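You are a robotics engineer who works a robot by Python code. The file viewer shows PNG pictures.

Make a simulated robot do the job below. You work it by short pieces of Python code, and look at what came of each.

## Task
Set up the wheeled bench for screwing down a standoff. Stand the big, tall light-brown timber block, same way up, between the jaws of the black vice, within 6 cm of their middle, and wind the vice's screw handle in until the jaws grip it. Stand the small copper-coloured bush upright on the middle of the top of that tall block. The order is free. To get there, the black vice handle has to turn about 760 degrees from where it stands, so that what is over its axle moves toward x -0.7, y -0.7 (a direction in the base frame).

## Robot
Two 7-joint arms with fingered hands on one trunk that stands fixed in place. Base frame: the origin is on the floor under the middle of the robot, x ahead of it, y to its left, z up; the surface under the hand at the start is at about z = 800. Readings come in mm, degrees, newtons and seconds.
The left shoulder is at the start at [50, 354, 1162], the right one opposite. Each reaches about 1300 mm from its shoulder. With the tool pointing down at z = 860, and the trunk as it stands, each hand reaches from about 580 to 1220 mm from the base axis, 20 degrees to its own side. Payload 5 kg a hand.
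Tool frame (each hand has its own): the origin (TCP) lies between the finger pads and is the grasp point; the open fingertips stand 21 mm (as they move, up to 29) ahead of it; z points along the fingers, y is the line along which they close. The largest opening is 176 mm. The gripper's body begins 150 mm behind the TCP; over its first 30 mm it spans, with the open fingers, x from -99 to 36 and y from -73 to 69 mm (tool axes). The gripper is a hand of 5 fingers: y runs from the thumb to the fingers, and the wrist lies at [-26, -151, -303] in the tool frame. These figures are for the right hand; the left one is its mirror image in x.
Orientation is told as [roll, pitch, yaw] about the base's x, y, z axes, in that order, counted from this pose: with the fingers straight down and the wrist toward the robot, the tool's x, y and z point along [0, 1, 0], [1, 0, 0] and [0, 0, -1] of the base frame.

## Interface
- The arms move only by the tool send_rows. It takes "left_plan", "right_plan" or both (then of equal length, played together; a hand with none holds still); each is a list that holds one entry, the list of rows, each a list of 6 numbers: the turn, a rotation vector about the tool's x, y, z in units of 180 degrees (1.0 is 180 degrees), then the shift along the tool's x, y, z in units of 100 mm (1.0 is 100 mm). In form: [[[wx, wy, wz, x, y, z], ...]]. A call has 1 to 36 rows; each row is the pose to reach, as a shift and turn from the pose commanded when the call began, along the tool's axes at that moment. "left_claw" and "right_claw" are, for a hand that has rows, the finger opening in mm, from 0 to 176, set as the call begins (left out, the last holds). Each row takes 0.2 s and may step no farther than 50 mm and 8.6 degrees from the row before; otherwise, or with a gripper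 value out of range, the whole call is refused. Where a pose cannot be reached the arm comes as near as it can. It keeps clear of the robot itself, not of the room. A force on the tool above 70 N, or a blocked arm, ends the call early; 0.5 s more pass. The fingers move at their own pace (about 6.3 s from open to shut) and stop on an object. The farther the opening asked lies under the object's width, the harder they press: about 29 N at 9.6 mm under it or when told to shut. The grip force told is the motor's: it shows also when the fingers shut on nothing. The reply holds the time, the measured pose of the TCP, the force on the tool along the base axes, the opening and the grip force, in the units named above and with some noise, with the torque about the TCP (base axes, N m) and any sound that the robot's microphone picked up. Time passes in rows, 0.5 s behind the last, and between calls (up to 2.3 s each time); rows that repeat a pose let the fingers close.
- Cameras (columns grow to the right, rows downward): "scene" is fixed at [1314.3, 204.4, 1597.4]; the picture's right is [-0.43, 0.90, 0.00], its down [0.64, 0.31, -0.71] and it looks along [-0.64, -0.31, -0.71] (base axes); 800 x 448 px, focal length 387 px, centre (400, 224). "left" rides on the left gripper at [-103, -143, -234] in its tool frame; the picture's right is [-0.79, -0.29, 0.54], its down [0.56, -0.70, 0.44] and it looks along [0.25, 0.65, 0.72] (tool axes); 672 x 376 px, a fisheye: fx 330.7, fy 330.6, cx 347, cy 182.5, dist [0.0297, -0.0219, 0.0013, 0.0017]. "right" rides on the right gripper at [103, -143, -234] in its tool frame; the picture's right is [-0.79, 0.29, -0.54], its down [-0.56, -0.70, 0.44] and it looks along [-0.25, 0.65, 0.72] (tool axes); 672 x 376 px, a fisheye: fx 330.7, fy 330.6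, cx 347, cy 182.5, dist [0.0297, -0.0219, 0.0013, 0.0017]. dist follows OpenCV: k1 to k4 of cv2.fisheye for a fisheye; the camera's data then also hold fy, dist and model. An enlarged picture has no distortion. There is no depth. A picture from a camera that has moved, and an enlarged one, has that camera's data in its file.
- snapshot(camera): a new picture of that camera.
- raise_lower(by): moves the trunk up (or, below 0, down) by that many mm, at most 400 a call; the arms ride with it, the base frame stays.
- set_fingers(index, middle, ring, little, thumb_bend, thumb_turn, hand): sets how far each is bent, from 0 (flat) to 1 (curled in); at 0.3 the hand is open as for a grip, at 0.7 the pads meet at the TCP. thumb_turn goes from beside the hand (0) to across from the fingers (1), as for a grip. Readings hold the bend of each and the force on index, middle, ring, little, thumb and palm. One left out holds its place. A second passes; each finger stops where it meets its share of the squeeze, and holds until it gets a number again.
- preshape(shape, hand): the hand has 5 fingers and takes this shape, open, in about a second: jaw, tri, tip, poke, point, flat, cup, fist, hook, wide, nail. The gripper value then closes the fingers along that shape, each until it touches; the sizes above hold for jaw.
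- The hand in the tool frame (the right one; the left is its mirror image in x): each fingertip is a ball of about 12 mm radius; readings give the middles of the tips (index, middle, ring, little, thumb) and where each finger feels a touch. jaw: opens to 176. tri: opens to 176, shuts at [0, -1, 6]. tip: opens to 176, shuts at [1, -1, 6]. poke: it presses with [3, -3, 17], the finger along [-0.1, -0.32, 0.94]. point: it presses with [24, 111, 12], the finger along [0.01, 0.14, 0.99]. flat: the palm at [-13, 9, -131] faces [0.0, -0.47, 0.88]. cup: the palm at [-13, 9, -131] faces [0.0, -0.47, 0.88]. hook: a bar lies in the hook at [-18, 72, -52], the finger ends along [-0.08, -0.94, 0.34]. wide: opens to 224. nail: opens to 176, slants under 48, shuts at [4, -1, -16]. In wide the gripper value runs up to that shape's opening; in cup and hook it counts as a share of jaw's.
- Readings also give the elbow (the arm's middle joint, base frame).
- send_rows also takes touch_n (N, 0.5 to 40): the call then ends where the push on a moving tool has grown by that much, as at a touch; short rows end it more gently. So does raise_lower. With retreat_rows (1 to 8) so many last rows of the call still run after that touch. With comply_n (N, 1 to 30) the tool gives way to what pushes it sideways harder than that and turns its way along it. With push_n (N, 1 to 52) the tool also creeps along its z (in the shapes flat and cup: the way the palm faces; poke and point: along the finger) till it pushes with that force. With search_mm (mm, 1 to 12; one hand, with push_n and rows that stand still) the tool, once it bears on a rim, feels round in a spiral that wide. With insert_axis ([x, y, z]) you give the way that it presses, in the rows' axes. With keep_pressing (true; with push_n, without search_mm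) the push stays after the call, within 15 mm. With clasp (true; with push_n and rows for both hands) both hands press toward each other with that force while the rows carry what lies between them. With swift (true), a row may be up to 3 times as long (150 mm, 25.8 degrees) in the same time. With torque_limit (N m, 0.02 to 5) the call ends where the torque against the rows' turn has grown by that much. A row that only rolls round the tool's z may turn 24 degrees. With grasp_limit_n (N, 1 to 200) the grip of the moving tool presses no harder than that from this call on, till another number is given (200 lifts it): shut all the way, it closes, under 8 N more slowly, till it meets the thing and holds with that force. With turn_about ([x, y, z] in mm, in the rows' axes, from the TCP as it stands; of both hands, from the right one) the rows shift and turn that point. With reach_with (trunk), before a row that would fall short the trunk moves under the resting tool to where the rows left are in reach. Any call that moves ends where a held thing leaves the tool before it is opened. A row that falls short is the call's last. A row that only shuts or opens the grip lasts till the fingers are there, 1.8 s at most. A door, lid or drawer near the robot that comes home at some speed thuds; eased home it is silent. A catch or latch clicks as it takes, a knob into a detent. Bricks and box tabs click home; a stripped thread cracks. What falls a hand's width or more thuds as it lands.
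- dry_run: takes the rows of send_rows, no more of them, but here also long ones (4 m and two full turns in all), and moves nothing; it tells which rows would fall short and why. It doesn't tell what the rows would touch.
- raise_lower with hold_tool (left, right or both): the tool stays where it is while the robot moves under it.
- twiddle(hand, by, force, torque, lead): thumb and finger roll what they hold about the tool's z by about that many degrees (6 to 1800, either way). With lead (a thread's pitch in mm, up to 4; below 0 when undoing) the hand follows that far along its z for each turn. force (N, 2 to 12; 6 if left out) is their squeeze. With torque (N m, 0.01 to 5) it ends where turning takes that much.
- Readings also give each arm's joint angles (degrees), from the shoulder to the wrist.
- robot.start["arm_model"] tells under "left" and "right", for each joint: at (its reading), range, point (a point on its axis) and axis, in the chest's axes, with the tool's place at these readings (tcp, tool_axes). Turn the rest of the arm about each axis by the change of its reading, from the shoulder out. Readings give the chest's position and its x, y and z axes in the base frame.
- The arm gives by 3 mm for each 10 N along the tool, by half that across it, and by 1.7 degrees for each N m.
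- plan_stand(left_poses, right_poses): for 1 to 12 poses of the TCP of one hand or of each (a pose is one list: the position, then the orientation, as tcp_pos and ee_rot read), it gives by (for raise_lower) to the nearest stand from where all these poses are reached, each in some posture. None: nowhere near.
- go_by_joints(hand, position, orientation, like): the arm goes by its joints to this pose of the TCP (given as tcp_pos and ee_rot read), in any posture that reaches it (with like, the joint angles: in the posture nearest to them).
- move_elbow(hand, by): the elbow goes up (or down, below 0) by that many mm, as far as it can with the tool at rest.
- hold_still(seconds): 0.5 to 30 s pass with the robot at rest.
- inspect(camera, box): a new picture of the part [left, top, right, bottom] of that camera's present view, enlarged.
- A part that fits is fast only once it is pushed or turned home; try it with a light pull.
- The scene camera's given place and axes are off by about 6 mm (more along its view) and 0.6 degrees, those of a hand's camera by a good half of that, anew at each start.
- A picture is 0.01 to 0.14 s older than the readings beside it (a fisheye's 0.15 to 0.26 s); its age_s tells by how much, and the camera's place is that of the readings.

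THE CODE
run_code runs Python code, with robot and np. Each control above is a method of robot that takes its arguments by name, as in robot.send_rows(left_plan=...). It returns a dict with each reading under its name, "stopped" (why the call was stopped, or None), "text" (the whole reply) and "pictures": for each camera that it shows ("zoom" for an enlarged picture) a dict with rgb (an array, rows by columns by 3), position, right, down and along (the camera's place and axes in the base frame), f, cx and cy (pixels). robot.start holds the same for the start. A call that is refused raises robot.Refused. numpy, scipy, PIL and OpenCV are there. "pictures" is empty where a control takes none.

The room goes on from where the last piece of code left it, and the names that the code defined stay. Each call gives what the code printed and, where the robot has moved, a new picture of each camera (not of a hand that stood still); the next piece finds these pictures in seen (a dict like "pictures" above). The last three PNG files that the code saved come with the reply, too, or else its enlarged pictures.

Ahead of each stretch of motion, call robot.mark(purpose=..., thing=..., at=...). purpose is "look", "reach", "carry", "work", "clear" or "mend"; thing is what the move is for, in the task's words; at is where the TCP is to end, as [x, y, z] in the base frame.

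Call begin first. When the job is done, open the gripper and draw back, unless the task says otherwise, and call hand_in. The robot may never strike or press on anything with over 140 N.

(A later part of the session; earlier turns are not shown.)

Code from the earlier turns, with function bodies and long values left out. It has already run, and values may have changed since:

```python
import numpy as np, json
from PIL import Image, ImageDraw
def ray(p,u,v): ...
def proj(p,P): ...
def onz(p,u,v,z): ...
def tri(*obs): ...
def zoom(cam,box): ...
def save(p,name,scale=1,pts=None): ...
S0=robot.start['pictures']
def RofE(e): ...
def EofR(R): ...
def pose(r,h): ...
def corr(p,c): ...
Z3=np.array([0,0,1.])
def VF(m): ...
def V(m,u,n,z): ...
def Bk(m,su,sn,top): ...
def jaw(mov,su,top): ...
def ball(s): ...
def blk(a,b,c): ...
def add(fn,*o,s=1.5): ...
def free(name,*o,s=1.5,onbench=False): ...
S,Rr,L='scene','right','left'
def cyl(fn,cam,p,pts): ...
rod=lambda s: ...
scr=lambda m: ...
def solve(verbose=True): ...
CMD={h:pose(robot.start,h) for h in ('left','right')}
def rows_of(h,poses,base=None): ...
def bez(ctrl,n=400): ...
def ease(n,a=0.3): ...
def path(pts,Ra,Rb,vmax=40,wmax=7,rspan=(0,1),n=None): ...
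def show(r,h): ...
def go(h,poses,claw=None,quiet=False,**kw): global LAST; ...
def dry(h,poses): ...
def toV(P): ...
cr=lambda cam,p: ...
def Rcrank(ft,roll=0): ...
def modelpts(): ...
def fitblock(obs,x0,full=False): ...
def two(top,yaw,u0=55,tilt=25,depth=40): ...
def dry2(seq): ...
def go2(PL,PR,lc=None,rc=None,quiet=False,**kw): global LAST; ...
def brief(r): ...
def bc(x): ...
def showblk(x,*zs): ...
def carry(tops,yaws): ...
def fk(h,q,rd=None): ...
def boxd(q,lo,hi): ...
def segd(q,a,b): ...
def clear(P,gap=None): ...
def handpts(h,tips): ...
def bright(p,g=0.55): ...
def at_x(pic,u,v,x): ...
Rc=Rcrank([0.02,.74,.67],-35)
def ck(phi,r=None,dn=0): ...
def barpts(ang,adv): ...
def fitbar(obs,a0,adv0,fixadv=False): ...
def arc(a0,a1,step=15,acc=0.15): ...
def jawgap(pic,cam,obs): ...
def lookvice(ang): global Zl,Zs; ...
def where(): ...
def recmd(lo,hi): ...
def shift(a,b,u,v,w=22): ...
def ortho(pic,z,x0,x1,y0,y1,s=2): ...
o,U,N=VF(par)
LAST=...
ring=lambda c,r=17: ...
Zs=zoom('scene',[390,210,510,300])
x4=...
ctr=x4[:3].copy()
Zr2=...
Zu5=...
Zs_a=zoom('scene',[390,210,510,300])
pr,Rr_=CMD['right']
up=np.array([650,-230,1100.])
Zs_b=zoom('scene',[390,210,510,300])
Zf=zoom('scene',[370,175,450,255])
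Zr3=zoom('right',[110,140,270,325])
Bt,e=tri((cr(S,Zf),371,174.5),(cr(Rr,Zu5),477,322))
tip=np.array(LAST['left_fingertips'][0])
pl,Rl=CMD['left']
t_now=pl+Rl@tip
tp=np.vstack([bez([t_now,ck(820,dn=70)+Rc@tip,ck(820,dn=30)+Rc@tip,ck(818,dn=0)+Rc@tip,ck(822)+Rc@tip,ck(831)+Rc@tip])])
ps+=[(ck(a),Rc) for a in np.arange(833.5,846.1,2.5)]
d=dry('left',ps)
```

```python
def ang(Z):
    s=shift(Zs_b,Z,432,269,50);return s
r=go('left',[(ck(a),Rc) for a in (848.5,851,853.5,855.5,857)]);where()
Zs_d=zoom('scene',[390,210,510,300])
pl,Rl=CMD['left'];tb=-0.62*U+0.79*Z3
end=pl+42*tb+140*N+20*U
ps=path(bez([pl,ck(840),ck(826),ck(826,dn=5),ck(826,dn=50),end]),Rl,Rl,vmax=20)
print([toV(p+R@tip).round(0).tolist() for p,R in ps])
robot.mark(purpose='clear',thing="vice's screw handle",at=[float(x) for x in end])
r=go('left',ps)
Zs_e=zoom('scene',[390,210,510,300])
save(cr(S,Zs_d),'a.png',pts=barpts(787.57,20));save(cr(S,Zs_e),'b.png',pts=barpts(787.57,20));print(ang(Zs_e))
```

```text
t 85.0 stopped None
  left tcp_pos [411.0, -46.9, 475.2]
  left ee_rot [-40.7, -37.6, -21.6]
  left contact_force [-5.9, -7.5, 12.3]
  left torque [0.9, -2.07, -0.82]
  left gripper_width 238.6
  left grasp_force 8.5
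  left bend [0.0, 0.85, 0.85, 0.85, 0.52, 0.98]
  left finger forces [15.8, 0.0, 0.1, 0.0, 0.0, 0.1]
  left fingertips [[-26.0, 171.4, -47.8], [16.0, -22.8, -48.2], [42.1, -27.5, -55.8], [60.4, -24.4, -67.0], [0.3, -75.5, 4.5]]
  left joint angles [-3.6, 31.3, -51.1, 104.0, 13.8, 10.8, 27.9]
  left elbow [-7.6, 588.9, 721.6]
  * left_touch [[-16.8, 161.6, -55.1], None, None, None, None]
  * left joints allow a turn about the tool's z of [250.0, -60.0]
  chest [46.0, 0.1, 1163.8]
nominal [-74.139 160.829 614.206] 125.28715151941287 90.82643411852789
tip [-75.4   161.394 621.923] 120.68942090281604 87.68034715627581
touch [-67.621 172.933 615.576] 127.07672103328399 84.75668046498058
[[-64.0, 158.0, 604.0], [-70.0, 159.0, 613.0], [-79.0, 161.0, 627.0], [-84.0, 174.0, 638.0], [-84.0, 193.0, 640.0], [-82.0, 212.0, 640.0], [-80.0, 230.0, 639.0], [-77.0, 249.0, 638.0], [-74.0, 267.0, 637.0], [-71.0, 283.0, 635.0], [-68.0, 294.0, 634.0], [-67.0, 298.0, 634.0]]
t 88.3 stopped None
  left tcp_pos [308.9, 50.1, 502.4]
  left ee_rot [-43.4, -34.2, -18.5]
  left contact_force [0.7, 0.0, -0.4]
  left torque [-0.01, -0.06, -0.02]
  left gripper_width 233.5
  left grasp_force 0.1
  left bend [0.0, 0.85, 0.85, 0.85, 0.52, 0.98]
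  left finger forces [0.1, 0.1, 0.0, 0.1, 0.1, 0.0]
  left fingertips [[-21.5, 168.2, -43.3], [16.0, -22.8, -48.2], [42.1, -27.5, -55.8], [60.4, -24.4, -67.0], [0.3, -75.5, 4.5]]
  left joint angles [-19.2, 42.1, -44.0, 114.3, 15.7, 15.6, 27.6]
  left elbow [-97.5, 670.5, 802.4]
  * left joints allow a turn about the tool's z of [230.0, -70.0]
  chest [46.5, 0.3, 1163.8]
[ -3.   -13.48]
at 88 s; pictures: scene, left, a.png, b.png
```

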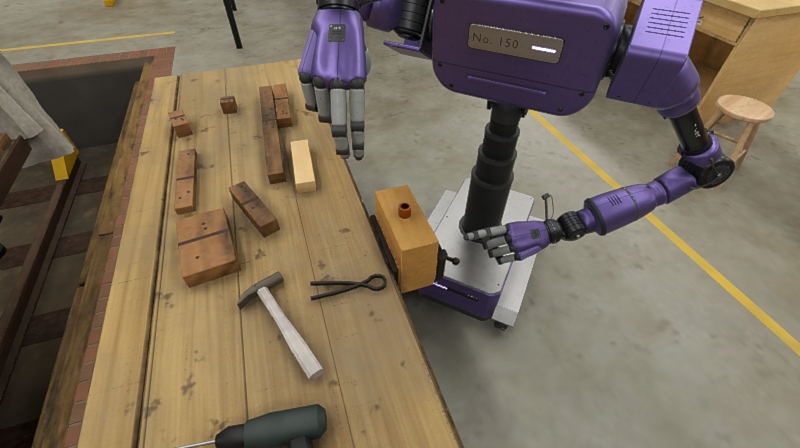

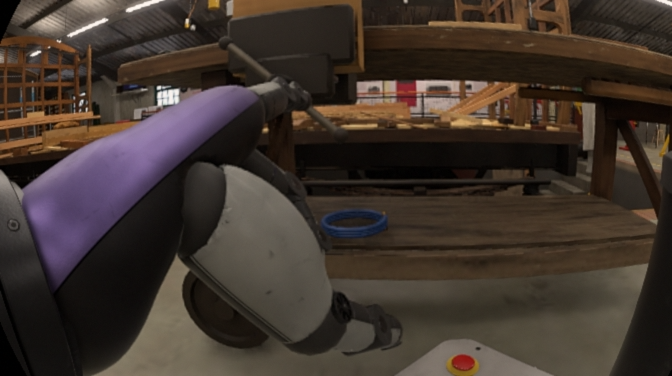

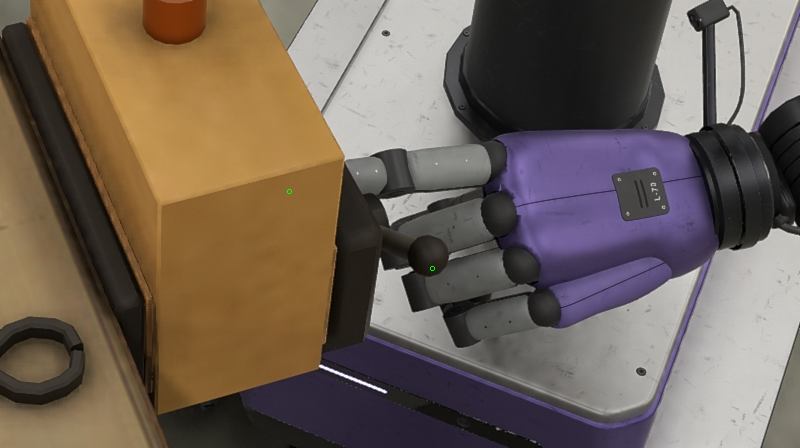

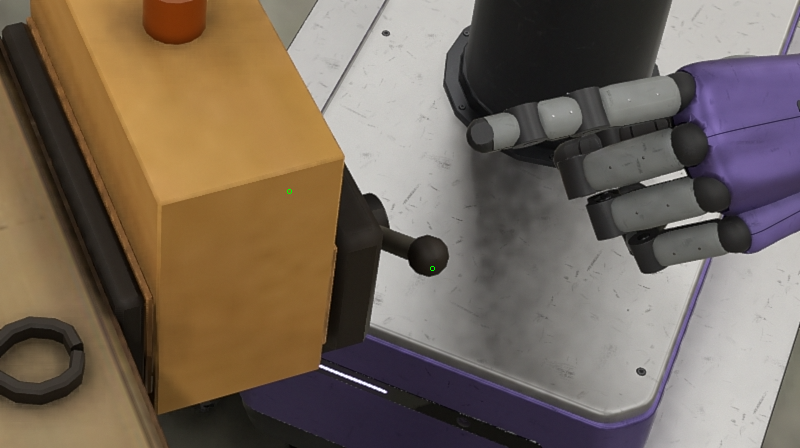

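```python
pl,Rl=CMD['left'];end=pl+30*N+50*U+[0,0,20]
ps=path([pl,end],Rl,Rl,vmax=7)
d=dry('left',ps)
robot.mark(purpose='clear',thing="vice's screw handle",at=[float(x) for x in end])
r=go('left',ps,claw=176)
Zs_f=zoom('scene',[390,210,510,300]);print('ball shift since release',shift(Zs_e,Zs_f,428,256,50))
Sn=robot.snapshot(camera='scene')['pictures']['scene']
Zf=zoom('scene',[355,175,475,300])
Zr5=zoom('right',[110,140,270,325])
A=S0['scene']['rgb'][50:448,80:480];Bn=Sn['rgb'][50:448,80:480]
Image.fromarray(np.hstack([A,Bn,np.clip(np.abs(A.astype(int)-Bn)*3,0,255).astype(np.uint8)])).save('a.png');save(Zf,'b.png');save(Zr5,'c.png')
```

```text
every row is in reach
left fingertips at the last pose, as now bent (base frame): [[436.0, 84.0, 654.0], [308.0, 159.0, 529.0], [318.0, 180.0, 515.0], [330.0, 199.0, 514.0], [266.0, 122.0, 477.0]]
t 91.2 stopped None
  left tcp_pos [324.2, 105.9, 520.4]
  left ee_rot [-43.4, -34.2, -18.5]
  left contact_force [-0.3, -1.1, 0.2]
  left torque [0.08, -0.03, 0.07]
  left gripper_width 175.6
  left grasp_force 0.0
  left bend [0.3, 0.3, 0.3, 0.31, 0.31, 0.97]
  left finger forces [0.0, 0.0, 0.0, 0.0, 0.1, 0.1]
  left fingertips [[-9.9, 99.8, 5.9], [18.9, 100.0, 6.9], [48.4, 101.7, -0.4], [74.7, 96.6, -32.0], [-0.5, -101.0, 3.5]]
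  left joint angles [-19.8, 48.7, -41.3, 116.4, 18.0, 18.3, 30.4]
  left elbow [-81.0, 712.5, 840.8]
  * left joints allow a turn about the tool's z of [230.0, -80.0]
  chest [46.5, 0.3, 1163.8]
ball shift since release [-0. -0.]
at 91 s; pictures: scene, left, a.png, b.png, c.png
```

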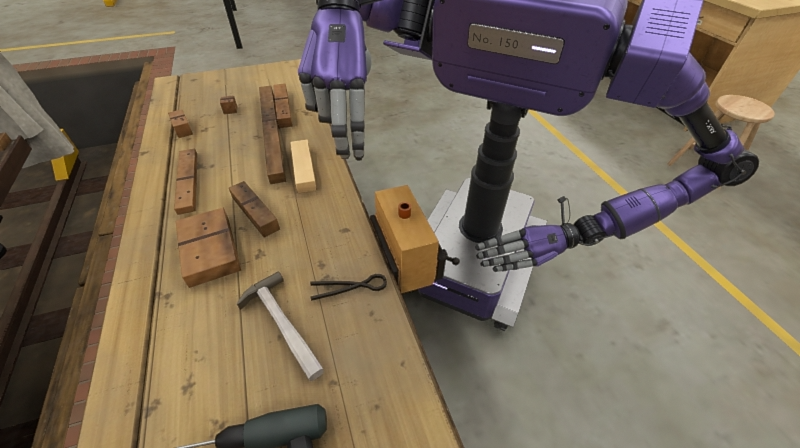

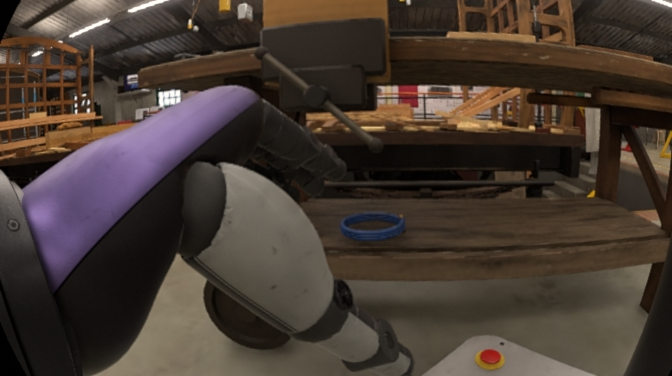

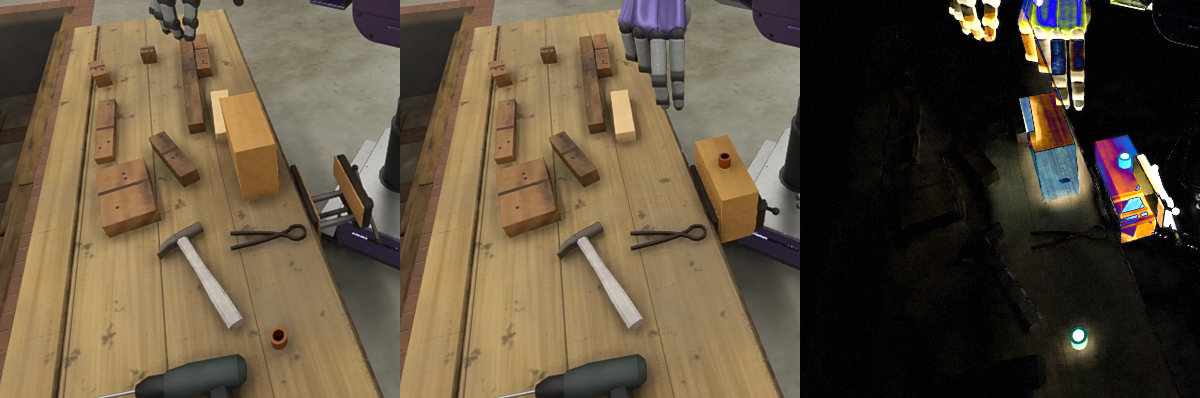

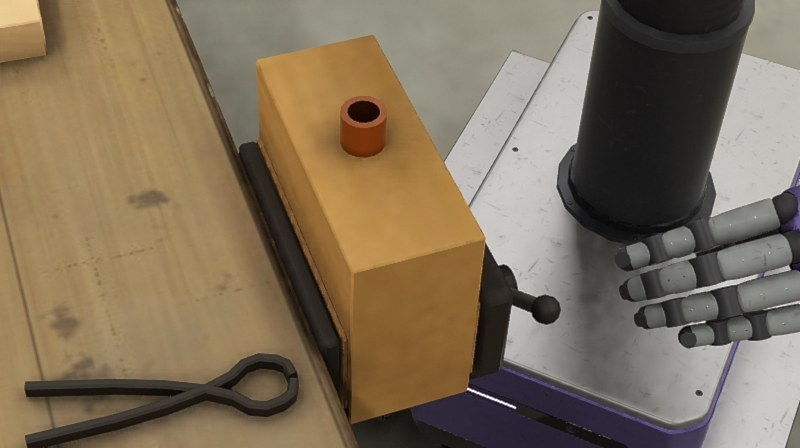

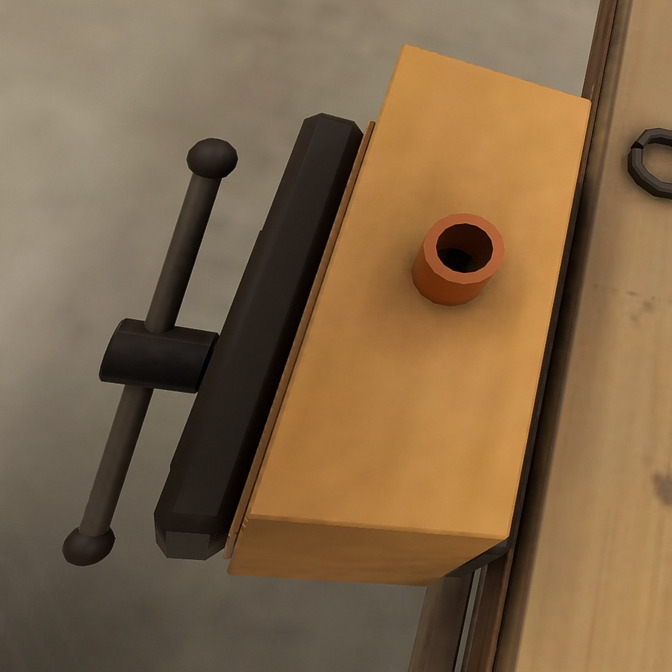

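Request:
hand_in()

```text
Handed in.
```

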